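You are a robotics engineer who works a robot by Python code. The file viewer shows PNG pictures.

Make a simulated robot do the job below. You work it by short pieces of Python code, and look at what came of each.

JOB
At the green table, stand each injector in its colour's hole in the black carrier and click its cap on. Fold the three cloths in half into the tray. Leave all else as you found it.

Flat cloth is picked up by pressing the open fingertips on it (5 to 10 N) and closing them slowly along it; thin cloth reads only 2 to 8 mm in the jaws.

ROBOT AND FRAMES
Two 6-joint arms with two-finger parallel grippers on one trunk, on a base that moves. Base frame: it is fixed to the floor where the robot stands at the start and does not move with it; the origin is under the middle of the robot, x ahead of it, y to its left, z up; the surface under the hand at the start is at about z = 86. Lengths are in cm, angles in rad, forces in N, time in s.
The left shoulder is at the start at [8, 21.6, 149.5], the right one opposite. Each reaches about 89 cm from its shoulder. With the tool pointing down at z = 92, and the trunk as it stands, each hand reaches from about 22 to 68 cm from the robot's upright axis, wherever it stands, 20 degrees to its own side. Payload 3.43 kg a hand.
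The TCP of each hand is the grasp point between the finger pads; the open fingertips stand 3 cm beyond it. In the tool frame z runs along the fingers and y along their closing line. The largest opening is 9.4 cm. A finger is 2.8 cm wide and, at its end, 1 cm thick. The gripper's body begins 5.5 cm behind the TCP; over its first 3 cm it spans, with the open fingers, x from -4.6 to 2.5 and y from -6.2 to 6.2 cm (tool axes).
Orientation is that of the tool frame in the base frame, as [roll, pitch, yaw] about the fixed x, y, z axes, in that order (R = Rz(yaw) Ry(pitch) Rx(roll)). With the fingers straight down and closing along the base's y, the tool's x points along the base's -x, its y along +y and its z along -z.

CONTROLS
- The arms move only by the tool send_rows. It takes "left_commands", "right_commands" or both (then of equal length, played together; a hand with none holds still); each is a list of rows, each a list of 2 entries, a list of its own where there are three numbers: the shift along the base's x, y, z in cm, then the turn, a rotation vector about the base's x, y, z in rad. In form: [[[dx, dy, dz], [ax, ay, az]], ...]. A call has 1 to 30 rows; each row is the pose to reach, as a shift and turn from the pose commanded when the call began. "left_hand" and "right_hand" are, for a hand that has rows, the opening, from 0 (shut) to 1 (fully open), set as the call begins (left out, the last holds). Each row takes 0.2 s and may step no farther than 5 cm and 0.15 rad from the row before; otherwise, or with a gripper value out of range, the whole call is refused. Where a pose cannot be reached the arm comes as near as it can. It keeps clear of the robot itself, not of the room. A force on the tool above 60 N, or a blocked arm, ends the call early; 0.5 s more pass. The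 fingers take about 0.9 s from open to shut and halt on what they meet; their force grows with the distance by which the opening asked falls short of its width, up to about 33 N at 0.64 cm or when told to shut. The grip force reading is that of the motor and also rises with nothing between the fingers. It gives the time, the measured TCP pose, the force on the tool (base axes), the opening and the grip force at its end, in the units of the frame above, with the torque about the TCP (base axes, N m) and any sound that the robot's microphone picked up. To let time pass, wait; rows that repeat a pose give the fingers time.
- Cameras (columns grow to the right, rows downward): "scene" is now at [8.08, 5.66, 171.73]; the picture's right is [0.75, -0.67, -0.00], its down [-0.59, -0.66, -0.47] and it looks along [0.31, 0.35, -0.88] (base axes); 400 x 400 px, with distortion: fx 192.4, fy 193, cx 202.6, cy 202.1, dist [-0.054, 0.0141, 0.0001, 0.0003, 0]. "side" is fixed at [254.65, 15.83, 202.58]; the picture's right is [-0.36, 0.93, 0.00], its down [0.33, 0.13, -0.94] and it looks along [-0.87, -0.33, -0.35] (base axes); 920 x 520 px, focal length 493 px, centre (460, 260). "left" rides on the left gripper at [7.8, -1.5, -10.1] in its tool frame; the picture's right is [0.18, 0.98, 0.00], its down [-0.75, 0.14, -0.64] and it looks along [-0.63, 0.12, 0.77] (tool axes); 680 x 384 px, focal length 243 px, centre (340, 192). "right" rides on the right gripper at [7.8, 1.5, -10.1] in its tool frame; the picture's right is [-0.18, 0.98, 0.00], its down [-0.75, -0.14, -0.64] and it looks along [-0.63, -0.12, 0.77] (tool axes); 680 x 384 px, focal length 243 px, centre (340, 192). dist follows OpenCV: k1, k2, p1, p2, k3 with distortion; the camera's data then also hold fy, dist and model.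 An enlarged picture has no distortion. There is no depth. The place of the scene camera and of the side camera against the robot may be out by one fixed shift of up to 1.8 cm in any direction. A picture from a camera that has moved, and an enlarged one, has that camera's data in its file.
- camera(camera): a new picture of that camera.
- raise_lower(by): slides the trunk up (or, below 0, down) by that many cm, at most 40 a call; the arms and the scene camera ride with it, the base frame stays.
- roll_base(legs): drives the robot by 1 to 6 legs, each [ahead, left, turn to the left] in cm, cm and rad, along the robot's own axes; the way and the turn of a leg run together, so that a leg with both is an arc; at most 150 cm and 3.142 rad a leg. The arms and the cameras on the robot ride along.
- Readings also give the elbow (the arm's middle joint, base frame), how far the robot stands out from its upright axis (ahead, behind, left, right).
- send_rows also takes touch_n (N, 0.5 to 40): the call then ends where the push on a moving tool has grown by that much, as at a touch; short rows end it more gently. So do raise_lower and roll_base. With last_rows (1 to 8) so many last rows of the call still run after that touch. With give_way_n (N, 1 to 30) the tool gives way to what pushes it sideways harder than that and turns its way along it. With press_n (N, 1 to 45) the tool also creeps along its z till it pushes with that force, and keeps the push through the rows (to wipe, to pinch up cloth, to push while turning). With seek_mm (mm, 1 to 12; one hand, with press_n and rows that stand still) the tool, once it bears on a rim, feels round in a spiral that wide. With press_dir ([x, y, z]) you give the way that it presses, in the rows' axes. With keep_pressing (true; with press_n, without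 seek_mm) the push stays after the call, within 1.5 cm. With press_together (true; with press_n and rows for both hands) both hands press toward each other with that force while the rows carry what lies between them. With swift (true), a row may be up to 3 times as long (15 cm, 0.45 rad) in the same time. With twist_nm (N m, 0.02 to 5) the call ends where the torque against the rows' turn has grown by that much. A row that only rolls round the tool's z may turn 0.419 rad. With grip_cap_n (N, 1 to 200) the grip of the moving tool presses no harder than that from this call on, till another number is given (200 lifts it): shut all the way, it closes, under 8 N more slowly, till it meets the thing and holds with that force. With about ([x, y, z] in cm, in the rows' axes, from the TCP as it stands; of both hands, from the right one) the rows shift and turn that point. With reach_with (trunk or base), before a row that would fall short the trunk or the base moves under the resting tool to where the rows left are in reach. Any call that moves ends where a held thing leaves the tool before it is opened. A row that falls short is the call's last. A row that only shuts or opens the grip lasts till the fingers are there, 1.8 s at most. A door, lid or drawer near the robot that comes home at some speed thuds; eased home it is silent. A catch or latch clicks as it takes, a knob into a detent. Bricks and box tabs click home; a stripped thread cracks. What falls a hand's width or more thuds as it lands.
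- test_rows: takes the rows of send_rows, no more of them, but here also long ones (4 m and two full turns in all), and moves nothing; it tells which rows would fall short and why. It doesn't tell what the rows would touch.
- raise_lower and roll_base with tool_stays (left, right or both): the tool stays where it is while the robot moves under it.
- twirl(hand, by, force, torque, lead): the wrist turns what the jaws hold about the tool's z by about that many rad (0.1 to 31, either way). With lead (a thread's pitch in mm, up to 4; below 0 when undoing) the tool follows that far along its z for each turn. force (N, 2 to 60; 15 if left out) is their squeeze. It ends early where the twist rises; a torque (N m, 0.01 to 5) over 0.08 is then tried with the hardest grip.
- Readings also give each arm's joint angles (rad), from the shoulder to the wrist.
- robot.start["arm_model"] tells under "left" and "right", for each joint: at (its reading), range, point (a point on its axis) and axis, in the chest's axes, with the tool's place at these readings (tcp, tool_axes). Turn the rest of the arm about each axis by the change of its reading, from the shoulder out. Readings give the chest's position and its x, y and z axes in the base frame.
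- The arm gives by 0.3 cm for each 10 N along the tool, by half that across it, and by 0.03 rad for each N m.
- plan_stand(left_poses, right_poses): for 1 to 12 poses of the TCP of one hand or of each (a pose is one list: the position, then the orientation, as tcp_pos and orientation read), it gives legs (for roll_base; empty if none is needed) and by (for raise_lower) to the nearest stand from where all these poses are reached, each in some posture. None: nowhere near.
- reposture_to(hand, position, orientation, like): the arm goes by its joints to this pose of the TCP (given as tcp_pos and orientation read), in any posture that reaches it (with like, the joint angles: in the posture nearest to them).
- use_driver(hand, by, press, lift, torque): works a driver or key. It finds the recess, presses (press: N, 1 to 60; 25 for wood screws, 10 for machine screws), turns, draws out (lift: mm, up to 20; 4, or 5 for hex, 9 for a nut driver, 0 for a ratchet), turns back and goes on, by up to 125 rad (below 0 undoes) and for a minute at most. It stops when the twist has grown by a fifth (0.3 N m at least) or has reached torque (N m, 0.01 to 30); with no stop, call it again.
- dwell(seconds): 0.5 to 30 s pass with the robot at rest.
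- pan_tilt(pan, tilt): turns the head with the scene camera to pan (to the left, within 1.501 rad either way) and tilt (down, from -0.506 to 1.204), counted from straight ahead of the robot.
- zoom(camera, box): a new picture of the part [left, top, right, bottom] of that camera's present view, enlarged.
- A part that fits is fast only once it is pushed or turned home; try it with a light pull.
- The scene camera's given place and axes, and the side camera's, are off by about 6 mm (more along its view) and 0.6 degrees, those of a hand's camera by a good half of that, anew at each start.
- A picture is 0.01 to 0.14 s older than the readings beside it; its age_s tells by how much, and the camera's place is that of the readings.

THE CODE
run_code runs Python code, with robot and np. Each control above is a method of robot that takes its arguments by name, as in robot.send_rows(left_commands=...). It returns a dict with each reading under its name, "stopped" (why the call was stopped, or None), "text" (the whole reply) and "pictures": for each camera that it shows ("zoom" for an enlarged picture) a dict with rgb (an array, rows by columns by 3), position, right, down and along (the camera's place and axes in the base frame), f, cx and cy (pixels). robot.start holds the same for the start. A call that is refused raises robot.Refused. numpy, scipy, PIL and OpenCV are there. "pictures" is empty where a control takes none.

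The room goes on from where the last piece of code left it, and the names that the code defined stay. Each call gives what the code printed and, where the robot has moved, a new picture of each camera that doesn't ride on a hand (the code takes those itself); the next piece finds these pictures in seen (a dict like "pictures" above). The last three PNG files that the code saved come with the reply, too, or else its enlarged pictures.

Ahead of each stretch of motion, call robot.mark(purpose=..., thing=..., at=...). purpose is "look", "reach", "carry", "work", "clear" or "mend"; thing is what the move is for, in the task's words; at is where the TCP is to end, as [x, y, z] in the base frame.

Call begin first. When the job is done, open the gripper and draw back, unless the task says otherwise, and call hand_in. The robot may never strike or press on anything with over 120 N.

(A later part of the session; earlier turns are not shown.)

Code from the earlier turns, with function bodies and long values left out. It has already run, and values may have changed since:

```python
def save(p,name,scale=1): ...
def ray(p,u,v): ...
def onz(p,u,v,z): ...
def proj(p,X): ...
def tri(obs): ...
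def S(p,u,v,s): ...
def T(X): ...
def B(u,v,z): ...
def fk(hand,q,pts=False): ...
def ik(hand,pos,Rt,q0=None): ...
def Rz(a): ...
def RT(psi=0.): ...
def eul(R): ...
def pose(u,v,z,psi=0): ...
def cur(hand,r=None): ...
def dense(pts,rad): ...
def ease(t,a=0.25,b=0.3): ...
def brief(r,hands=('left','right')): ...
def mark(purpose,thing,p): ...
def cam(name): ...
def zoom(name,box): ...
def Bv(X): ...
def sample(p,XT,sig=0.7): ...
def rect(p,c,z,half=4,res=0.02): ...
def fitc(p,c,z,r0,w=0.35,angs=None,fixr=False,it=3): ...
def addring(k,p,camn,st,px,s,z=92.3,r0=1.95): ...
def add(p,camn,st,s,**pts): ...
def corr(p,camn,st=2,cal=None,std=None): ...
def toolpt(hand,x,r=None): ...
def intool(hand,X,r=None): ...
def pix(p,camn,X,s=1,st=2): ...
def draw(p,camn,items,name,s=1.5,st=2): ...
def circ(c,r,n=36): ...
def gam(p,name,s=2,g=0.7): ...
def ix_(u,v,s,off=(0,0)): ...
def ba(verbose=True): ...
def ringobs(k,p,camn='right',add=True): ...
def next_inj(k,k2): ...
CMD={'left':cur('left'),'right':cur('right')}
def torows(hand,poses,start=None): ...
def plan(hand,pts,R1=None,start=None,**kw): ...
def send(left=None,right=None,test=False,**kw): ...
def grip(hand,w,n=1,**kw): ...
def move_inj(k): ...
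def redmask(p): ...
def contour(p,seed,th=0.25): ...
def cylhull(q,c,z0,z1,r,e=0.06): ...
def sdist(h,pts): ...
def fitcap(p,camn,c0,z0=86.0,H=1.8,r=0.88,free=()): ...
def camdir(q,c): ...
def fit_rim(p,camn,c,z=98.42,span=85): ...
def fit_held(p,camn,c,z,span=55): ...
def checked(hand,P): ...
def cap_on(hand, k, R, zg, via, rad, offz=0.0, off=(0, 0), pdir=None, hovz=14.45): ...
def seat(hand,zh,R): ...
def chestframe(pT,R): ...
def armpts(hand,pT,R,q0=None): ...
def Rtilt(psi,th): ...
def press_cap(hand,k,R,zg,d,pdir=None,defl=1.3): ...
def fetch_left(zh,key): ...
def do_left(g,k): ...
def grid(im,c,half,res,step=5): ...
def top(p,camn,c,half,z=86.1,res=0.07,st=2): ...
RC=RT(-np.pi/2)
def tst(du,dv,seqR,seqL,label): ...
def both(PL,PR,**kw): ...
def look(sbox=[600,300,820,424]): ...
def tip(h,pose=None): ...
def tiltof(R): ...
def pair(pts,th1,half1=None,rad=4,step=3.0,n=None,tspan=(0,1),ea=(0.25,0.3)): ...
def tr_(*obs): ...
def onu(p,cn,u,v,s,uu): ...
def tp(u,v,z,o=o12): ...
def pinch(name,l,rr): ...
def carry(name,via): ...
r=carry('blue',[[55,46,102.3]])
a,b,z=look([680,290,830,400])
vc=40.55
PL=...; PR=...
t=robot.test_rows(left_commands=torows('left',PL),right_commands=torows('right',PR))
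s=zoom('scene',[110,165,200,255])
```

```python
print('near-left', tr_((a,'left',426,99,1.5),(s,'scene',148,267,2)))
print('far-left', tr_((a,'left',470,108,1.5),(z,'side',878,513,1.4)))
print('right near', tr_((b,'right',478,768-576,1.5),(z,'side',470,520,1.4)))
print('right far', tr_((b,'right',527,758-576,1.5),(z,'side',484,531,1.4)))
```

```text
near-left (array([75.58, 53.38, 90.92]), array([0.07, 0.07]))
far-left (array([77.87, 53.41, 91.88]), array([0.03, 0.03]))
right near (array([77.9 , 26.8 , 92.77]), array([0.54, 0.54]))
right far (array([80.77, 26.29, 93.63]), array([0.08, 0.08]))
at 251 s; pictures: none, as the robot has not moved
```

```python
vc=40.5
PL,PR=pair([[78.5,vc,100.3],[78.3,vc,98.2],[71.6,vc,93.7],[67.2,vc,89.2]],np.deg2rad(22),rad=[1.5,1.5,4],step=1.5,tspan=(0.45,1.0))
mark('work','blue cloth',PR[-1][0])
r=both(PL,PR)
print(r['text'][:420])
print(tip('left'),tip('right'))
a,b,z=look([680,290,830,400])
s=zoom('scene',[110,165,200,255]); save(s,'c.png',2)
```

```text
t 254.6 stopped: None chest 149.48
  left [65.96 51.96 91.85] rot [0.298, -0.299, -1.552] F [ 0.63 -0.07 -1.1 ] w 0.23 g 31.9
  right [66.12 29.04 92.11] rot [0.301, -0.296, -1.547] F [2.28 2.37 0.8 ] w 0.26 g 6.8
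  > left joints allow a turn about the tool's z of: [1.222, -4.712]
  > right joints allow a turn about the tool's z of: [0.698, -5.061]
clock: 254.6
left_tcp_pos: [38.6, 74.57, 91.85]
left_orientation: [2.761, 0.0, 1.995]
left_ft_force: [0.6, 0.2, -1.1]
left_torque: [-0.16, -0.03, 0.17]
left_grip_width: 0.23
left_grasp_force: 31.9
left_joint angles: [0.15, 0.236, 0.0, 1.319, 0.059, -1.178, -1.731]
left_elbow: [5.0, 54.2, 115.1]
right_tcp_pos: [48.22, 53.76, 92.11]
right_orientation: [2.761, -0.002, 2.0]
right_ft_force: [1.1, 3.1, 0.8]
right_torque: [
[67.18 51.94 89.09] [67.22 29.06 89.31]
at 255 s; pictures: scene, side, a.png, b.png, c.png
```

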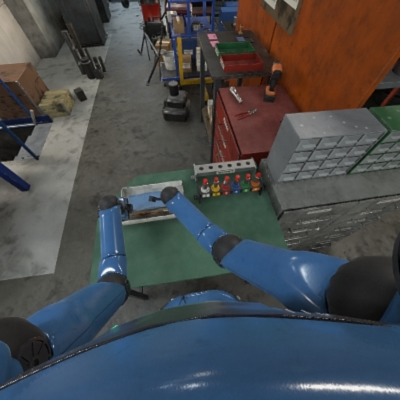

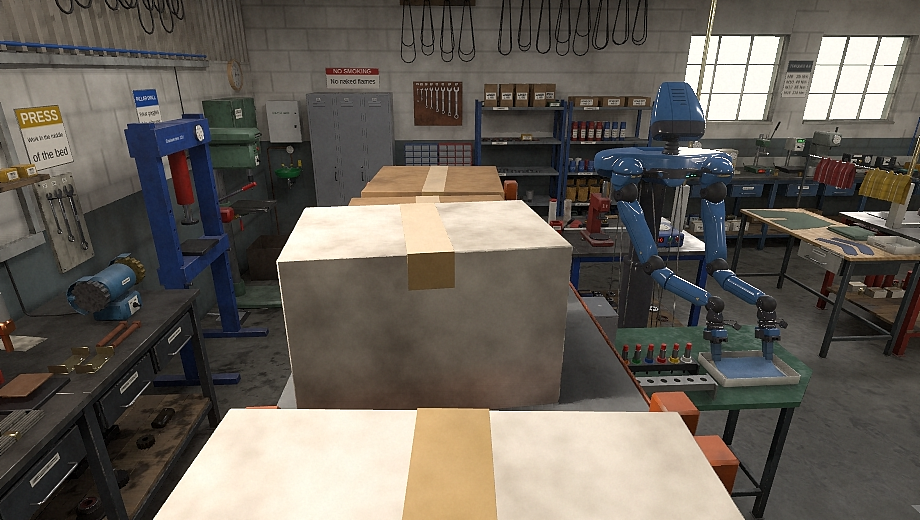

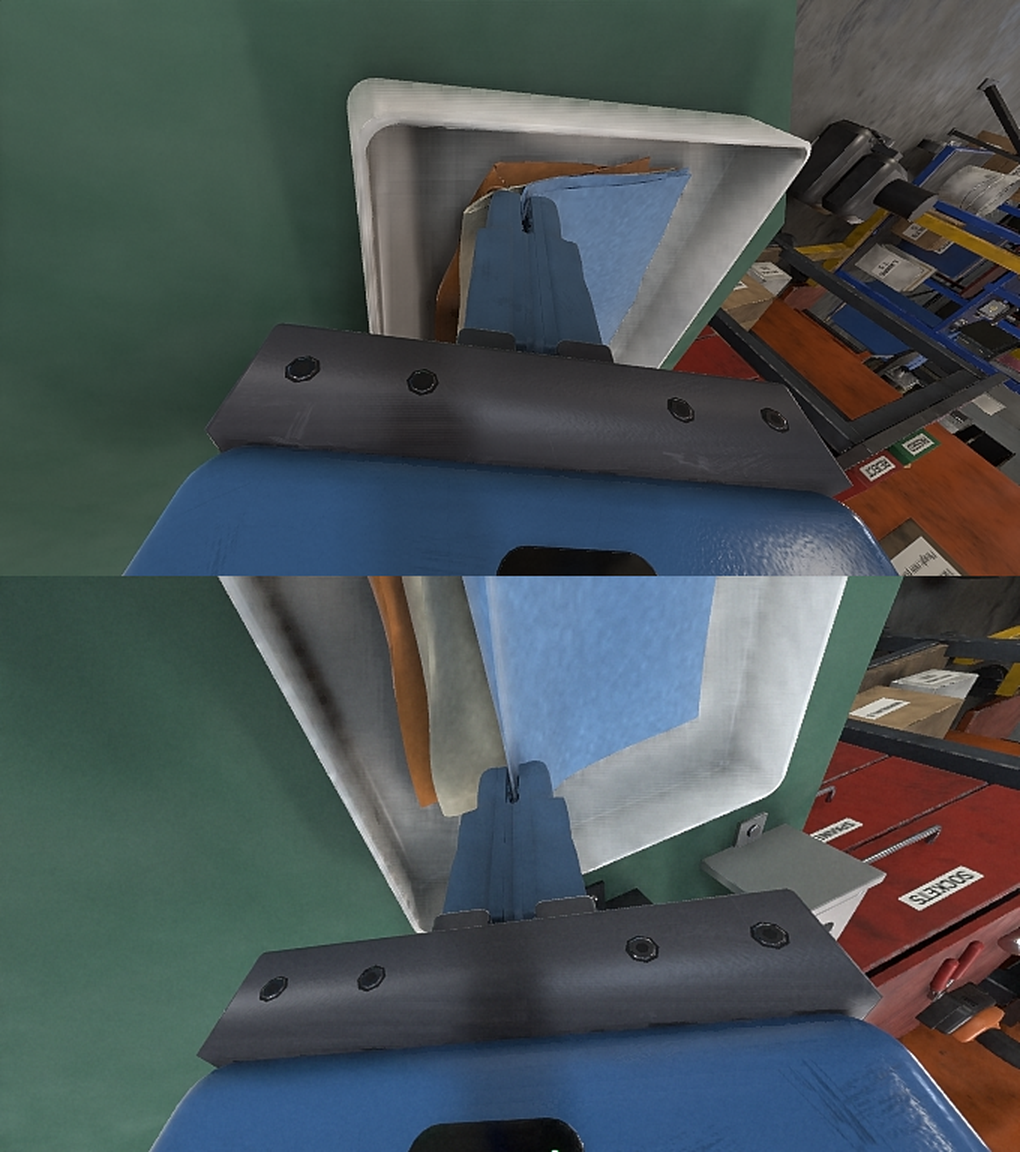

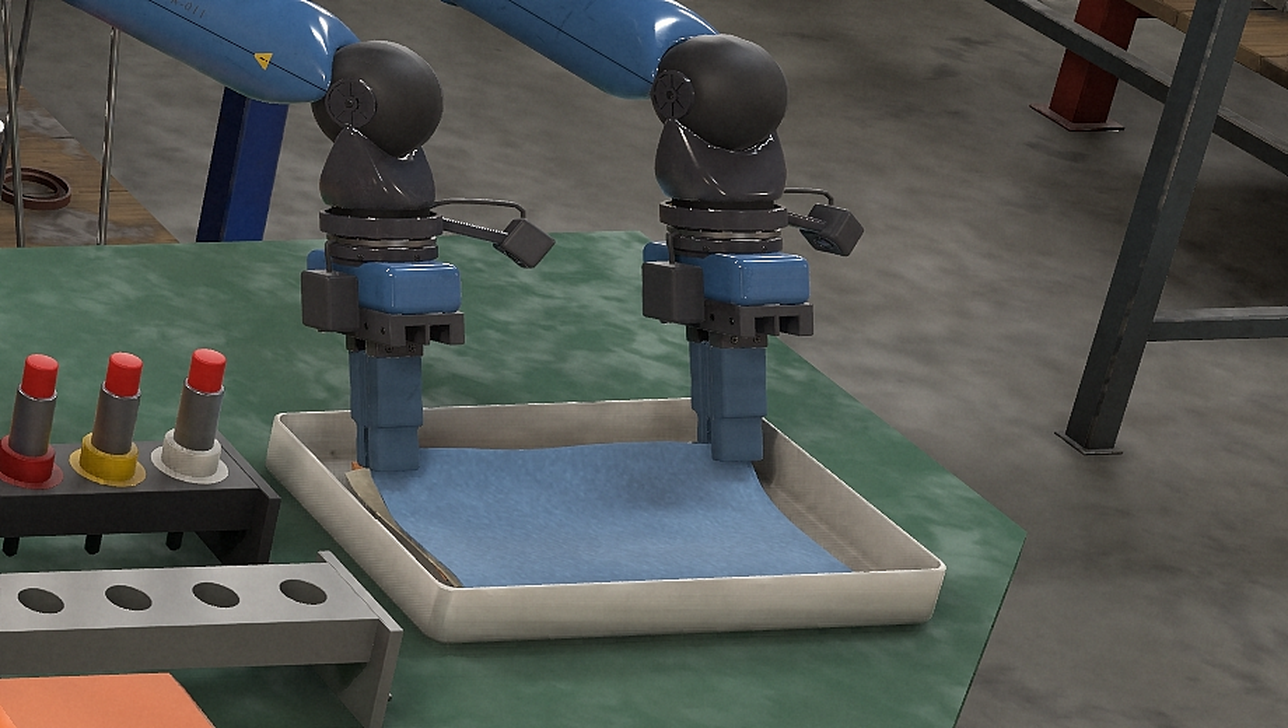

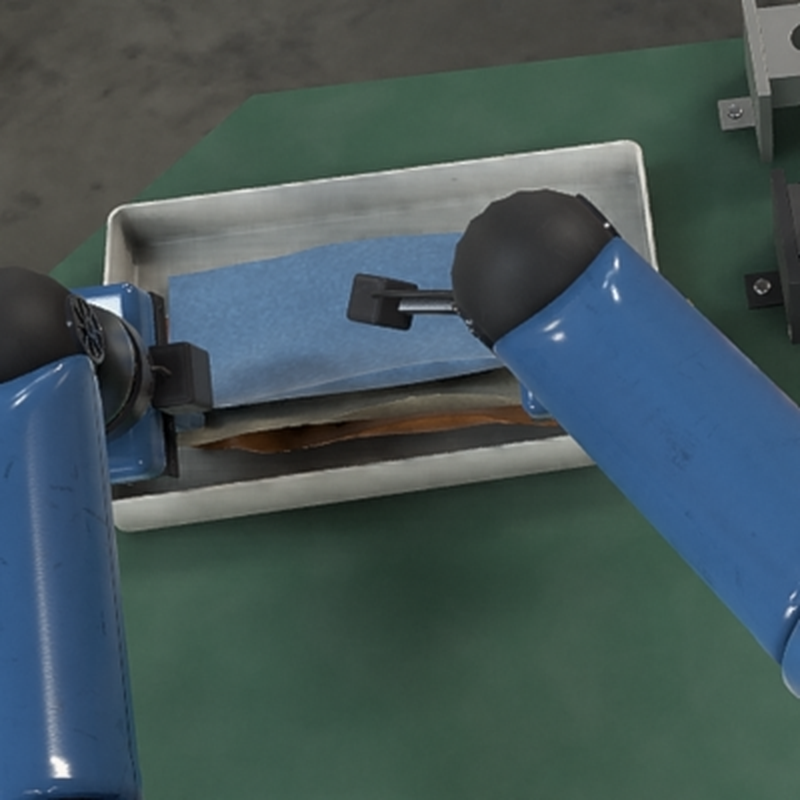

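```python
tu=67.2
PL,PR=pair([[tu-1,vc,90.1],[tu-1.7,vc,92.7],[61.5,vc,95.0]],np.deg2rad(14),rad=[0.8,1.5],n=7)
mark('clear','blue cloth',PR[-1][0])
r=send(left=[CMD['left']],right=[CMD['right']],lh=2.4,rh=2.4)
print(r['text'][:230])
r=both(PL,PR)
print(r['text'][:230])
a,b,z=look([680,290,830,400])
s=zoom('scene',[110,165,200,255]); save(s,'c.png',2)
```

```text
t 255.3 stopped: None chest 149.48
  left [66.01 51.97 91.92] rot [0.299, -0.299, -1.55] F [ 0.61  0.38 -1.2 ] w 2.44 g 0.0
  right [66.15 29.04 92.07] rot [0.299, -0.295, -1.547] F [2.96 2.17 1.1 ] w 2.38 g 0.1
  > left joints allow a turn about the tool's z of: [1.222, -4.712]
  > right joints allow a turn about the tool's z of: [0.698, -5.061]
clock: 255.3
left_tcp_pos: [38.64, 74.6, 91.92]
left_orientation: [2.761, 0.0, 1.997]
left_ft_force: [0.4, 0.6, -1.2]
left_mean force: [0.4, 0.43, -1.1]
left_torque: [-0.11, -0.02, 0.23]
left_grip_width: 2.44
left_grasp_force: 0.0
t 257.3 stopped: None chest 149.48
  left [60.69 52.02 97.83] rot [0.184, -0.192, -1.562] F [-0.01  1.43 -2.6 ] w 2.44 g 0.0
  right [60.82 29.11 98.01] rot [0.193, -0.187, -1.557] F [1.93 2.09 2.  ] w 2.38 g 0.0
  > left joints allow a turn about the tool's z of: [1.222, -4.712]
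  > right joints allow a turn about the tool's z of: [0.873, -5.061]
clock: 257.3
left_tcp_pos: [33.78, 72.44, 97.83]
left_orientation: [2.902, 0.005, 1.997]
left_ft_force: [-0.6, 1.3, -2.6]
left_torque: [-0.25, -0.07, 0.11]
left_grip_width: 2.44
left_grasp_force: 0.0
left_joint angles: [0.161, 0.1
at 257 s; pictures: scene, side, a.png, b.png, c.png
```

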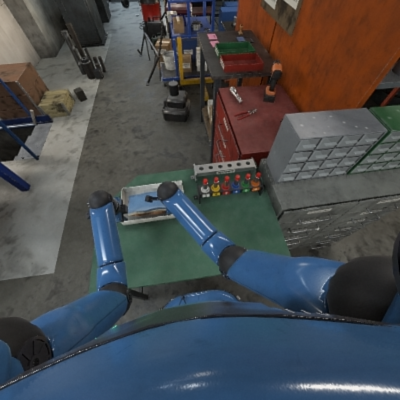

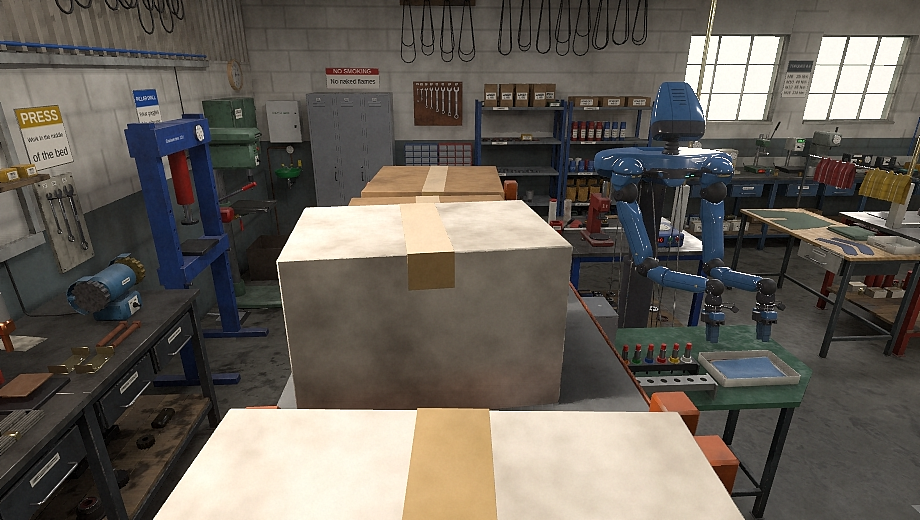

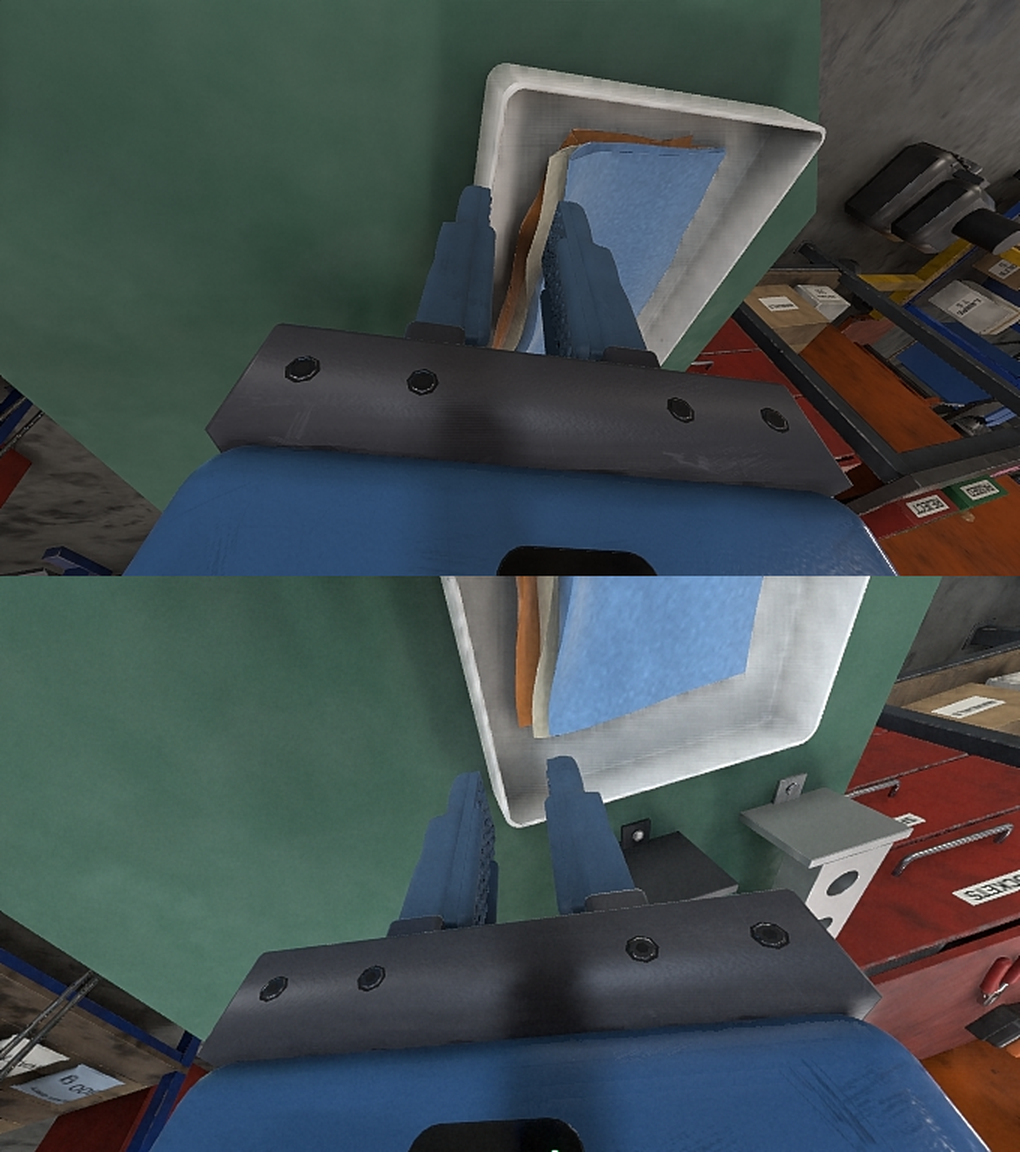

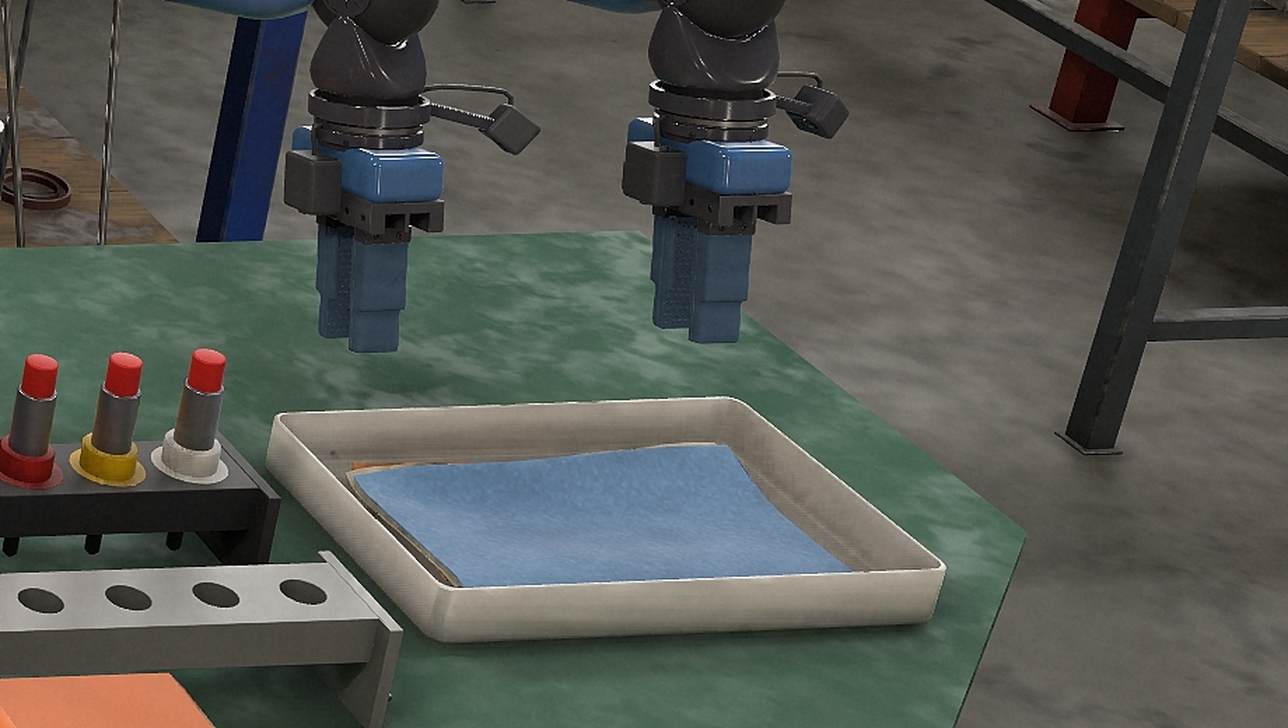

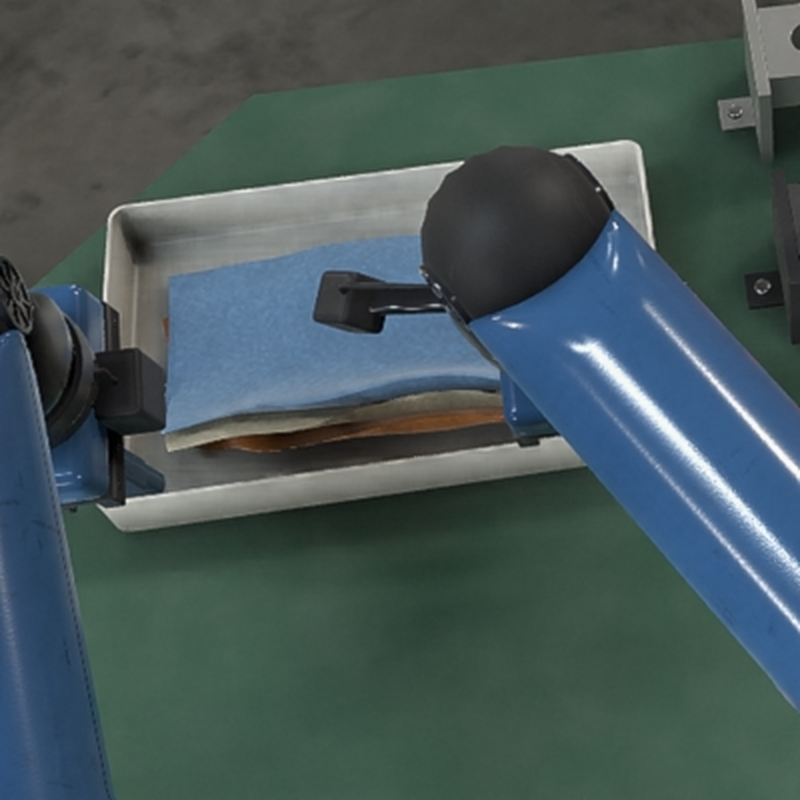

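```python
for h in ('left','right'): CMD[h]=(cur(h)[0],CMD[h][1])
PL=plan('left',[[54,52,100.5],[44,52,101.5]],RC,rad=5,n=10)
PR=plan('right',[[54,24,100.5],[44,12,101.5]],RC,rad=5,n=10)
print(PL[-1][0],PR[-1][0])
t=robot.test_rows(left_commands=torows('left',PL),right_commands=torows('right',PR)); print(t['text'])
```

```text
[ 44.   52.  101.5] [ 44.   12.  101.5]
every row is in reach
at 257 s; pictures: scene, side
```

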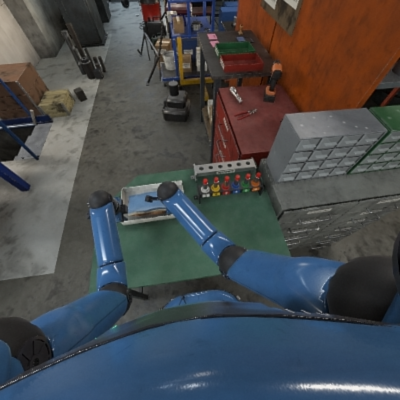

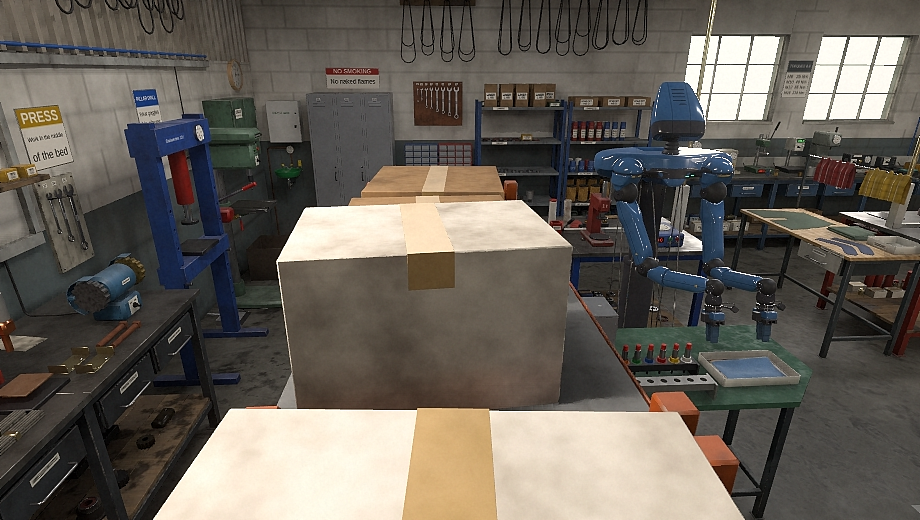

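```python
mark('clear','blue cloth',PR[-1][0])
r=send(left=PL,right=PR,lh=9.4,rh=9.4)
print(r['text'][:230])
s=zoom('scene',[110,165,200,255]); save(s,'a.png',2.4)
s2=zoom('scene',[188,145,272,215]); save(s2,'b.png',2.4)
z=zoom('side',[610,325,810,405]); save(z,'c.png',1.6)
```

```text
t 259.8 stopped: None chest 149.48
  left [ 44.03  51.99 101.52] rot [-0.008, 0.003, -1.569] F [-0.55  0.47 -0.9 ] w 9.41 g 0.1
  right [ 43.92  11.99 101.53] rot [0.003, -0.003, -1.57] F [0.14 1.03 0.  ] w 9.37 g 0.0
  > left joints allow a turn about the tool's z of: [1.222, -4.712]
  > right joints allow a turn about the tool's z of: [1.047, -4.887]
clock: 259.8
left_tcp_pos: [18.62, 65.53, 101.52]
left_orientation: [-3.135, 0.003, 1.998]
left_ft_force: [-0.7, 0.2, -0.9]
left_torque: [-0.21, -0.21, 0.06]
left_grip_width: 9.41
left_grasp_force: 0.1
left_joint angles: [0.222, -
at 260 s; pictures: scene, side, a.png, b.png, c.png
```

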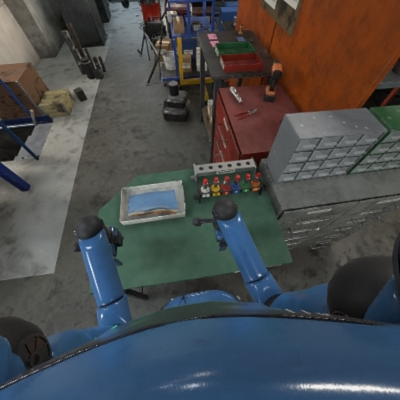

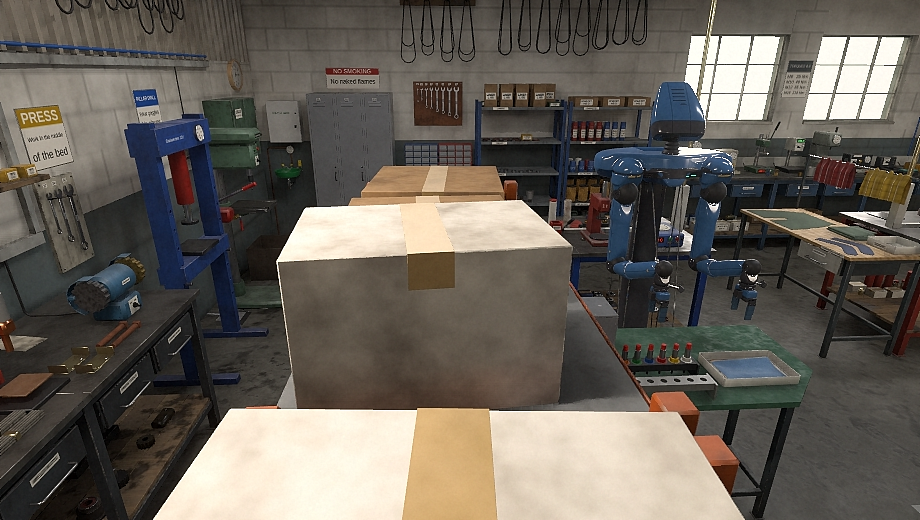

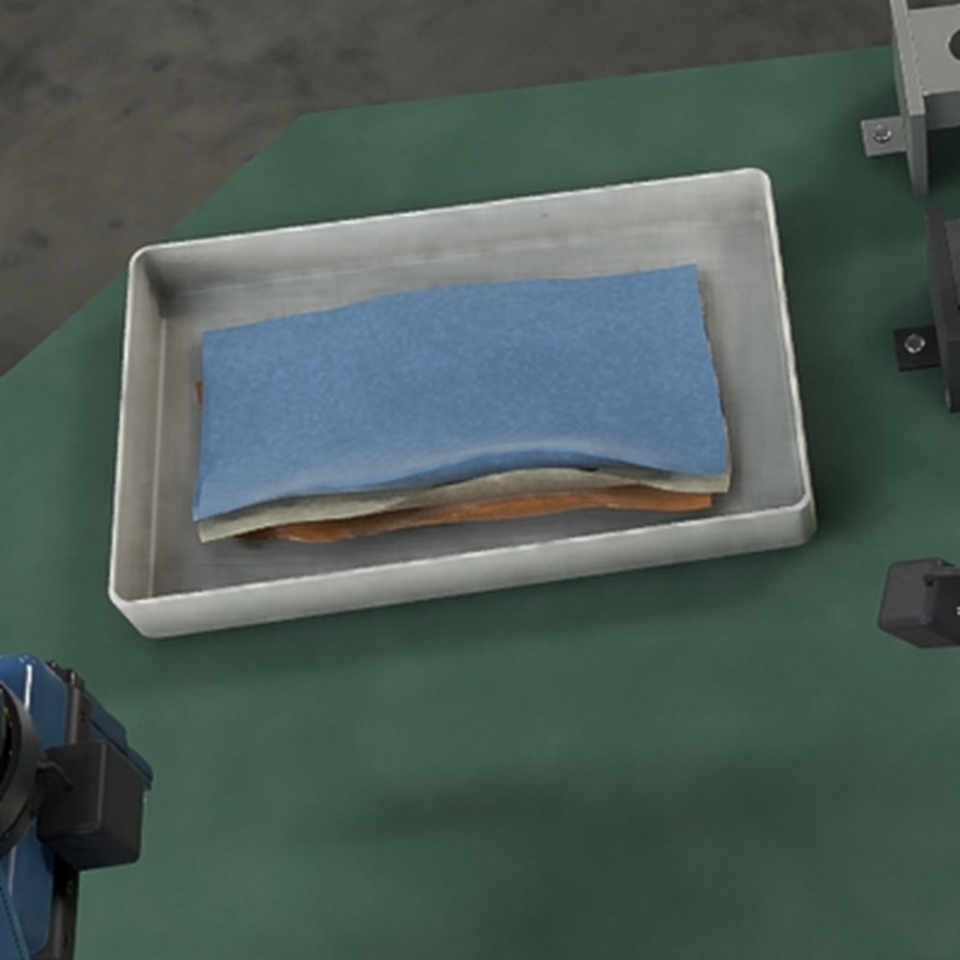

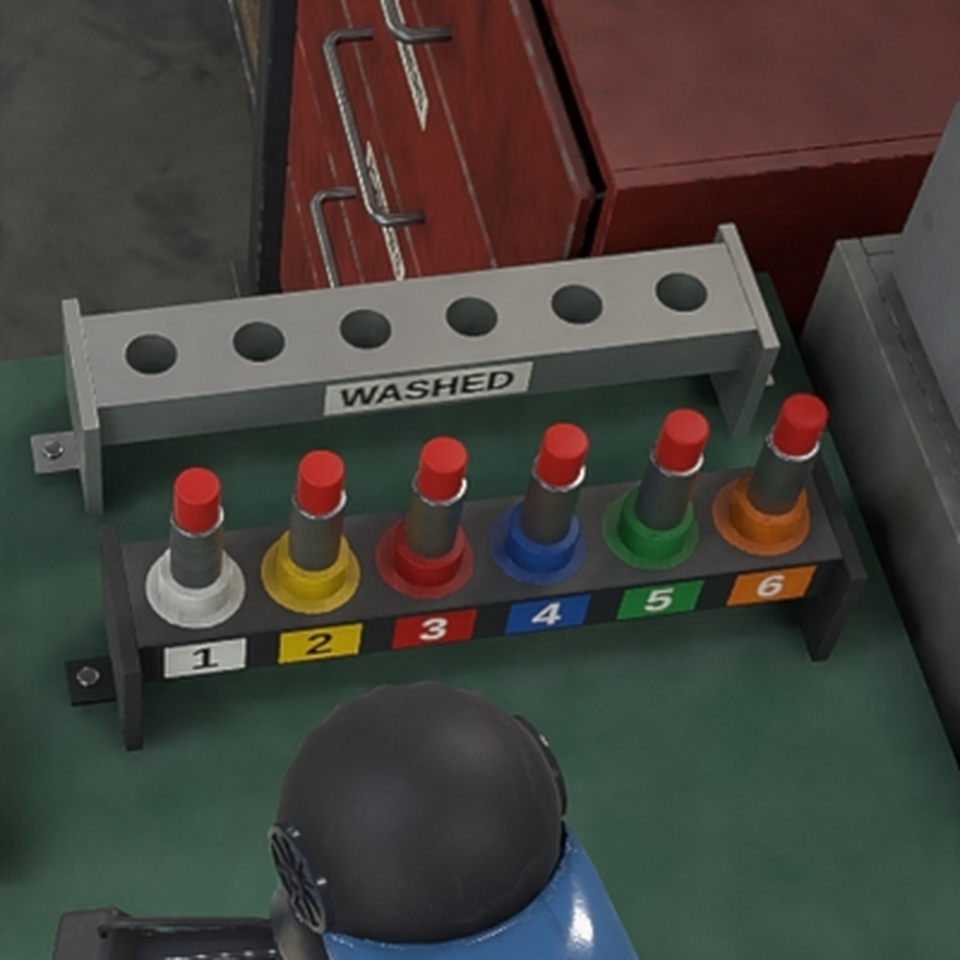

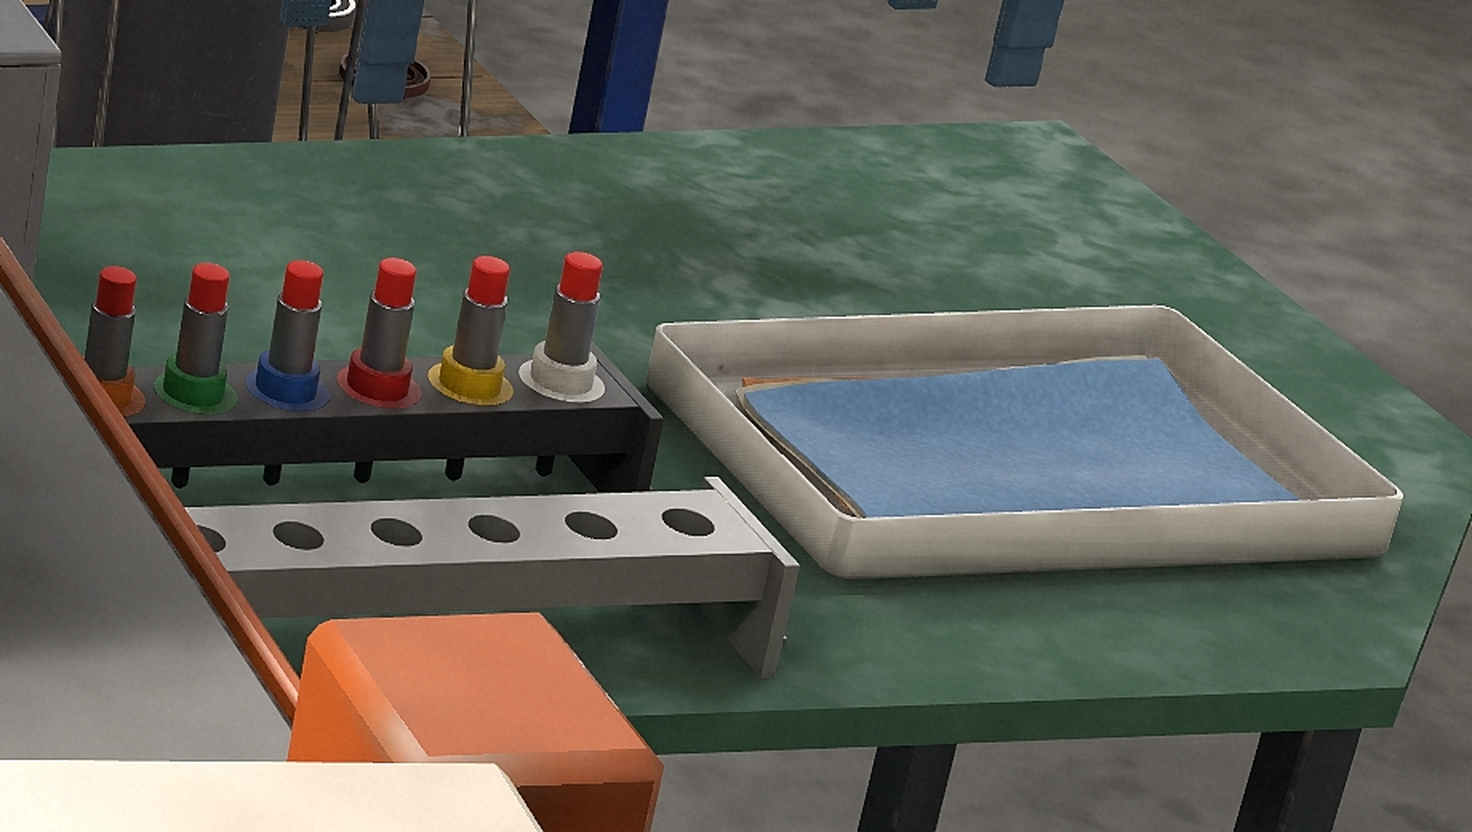

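Request:
hand_in()

```text
Handed in.
```

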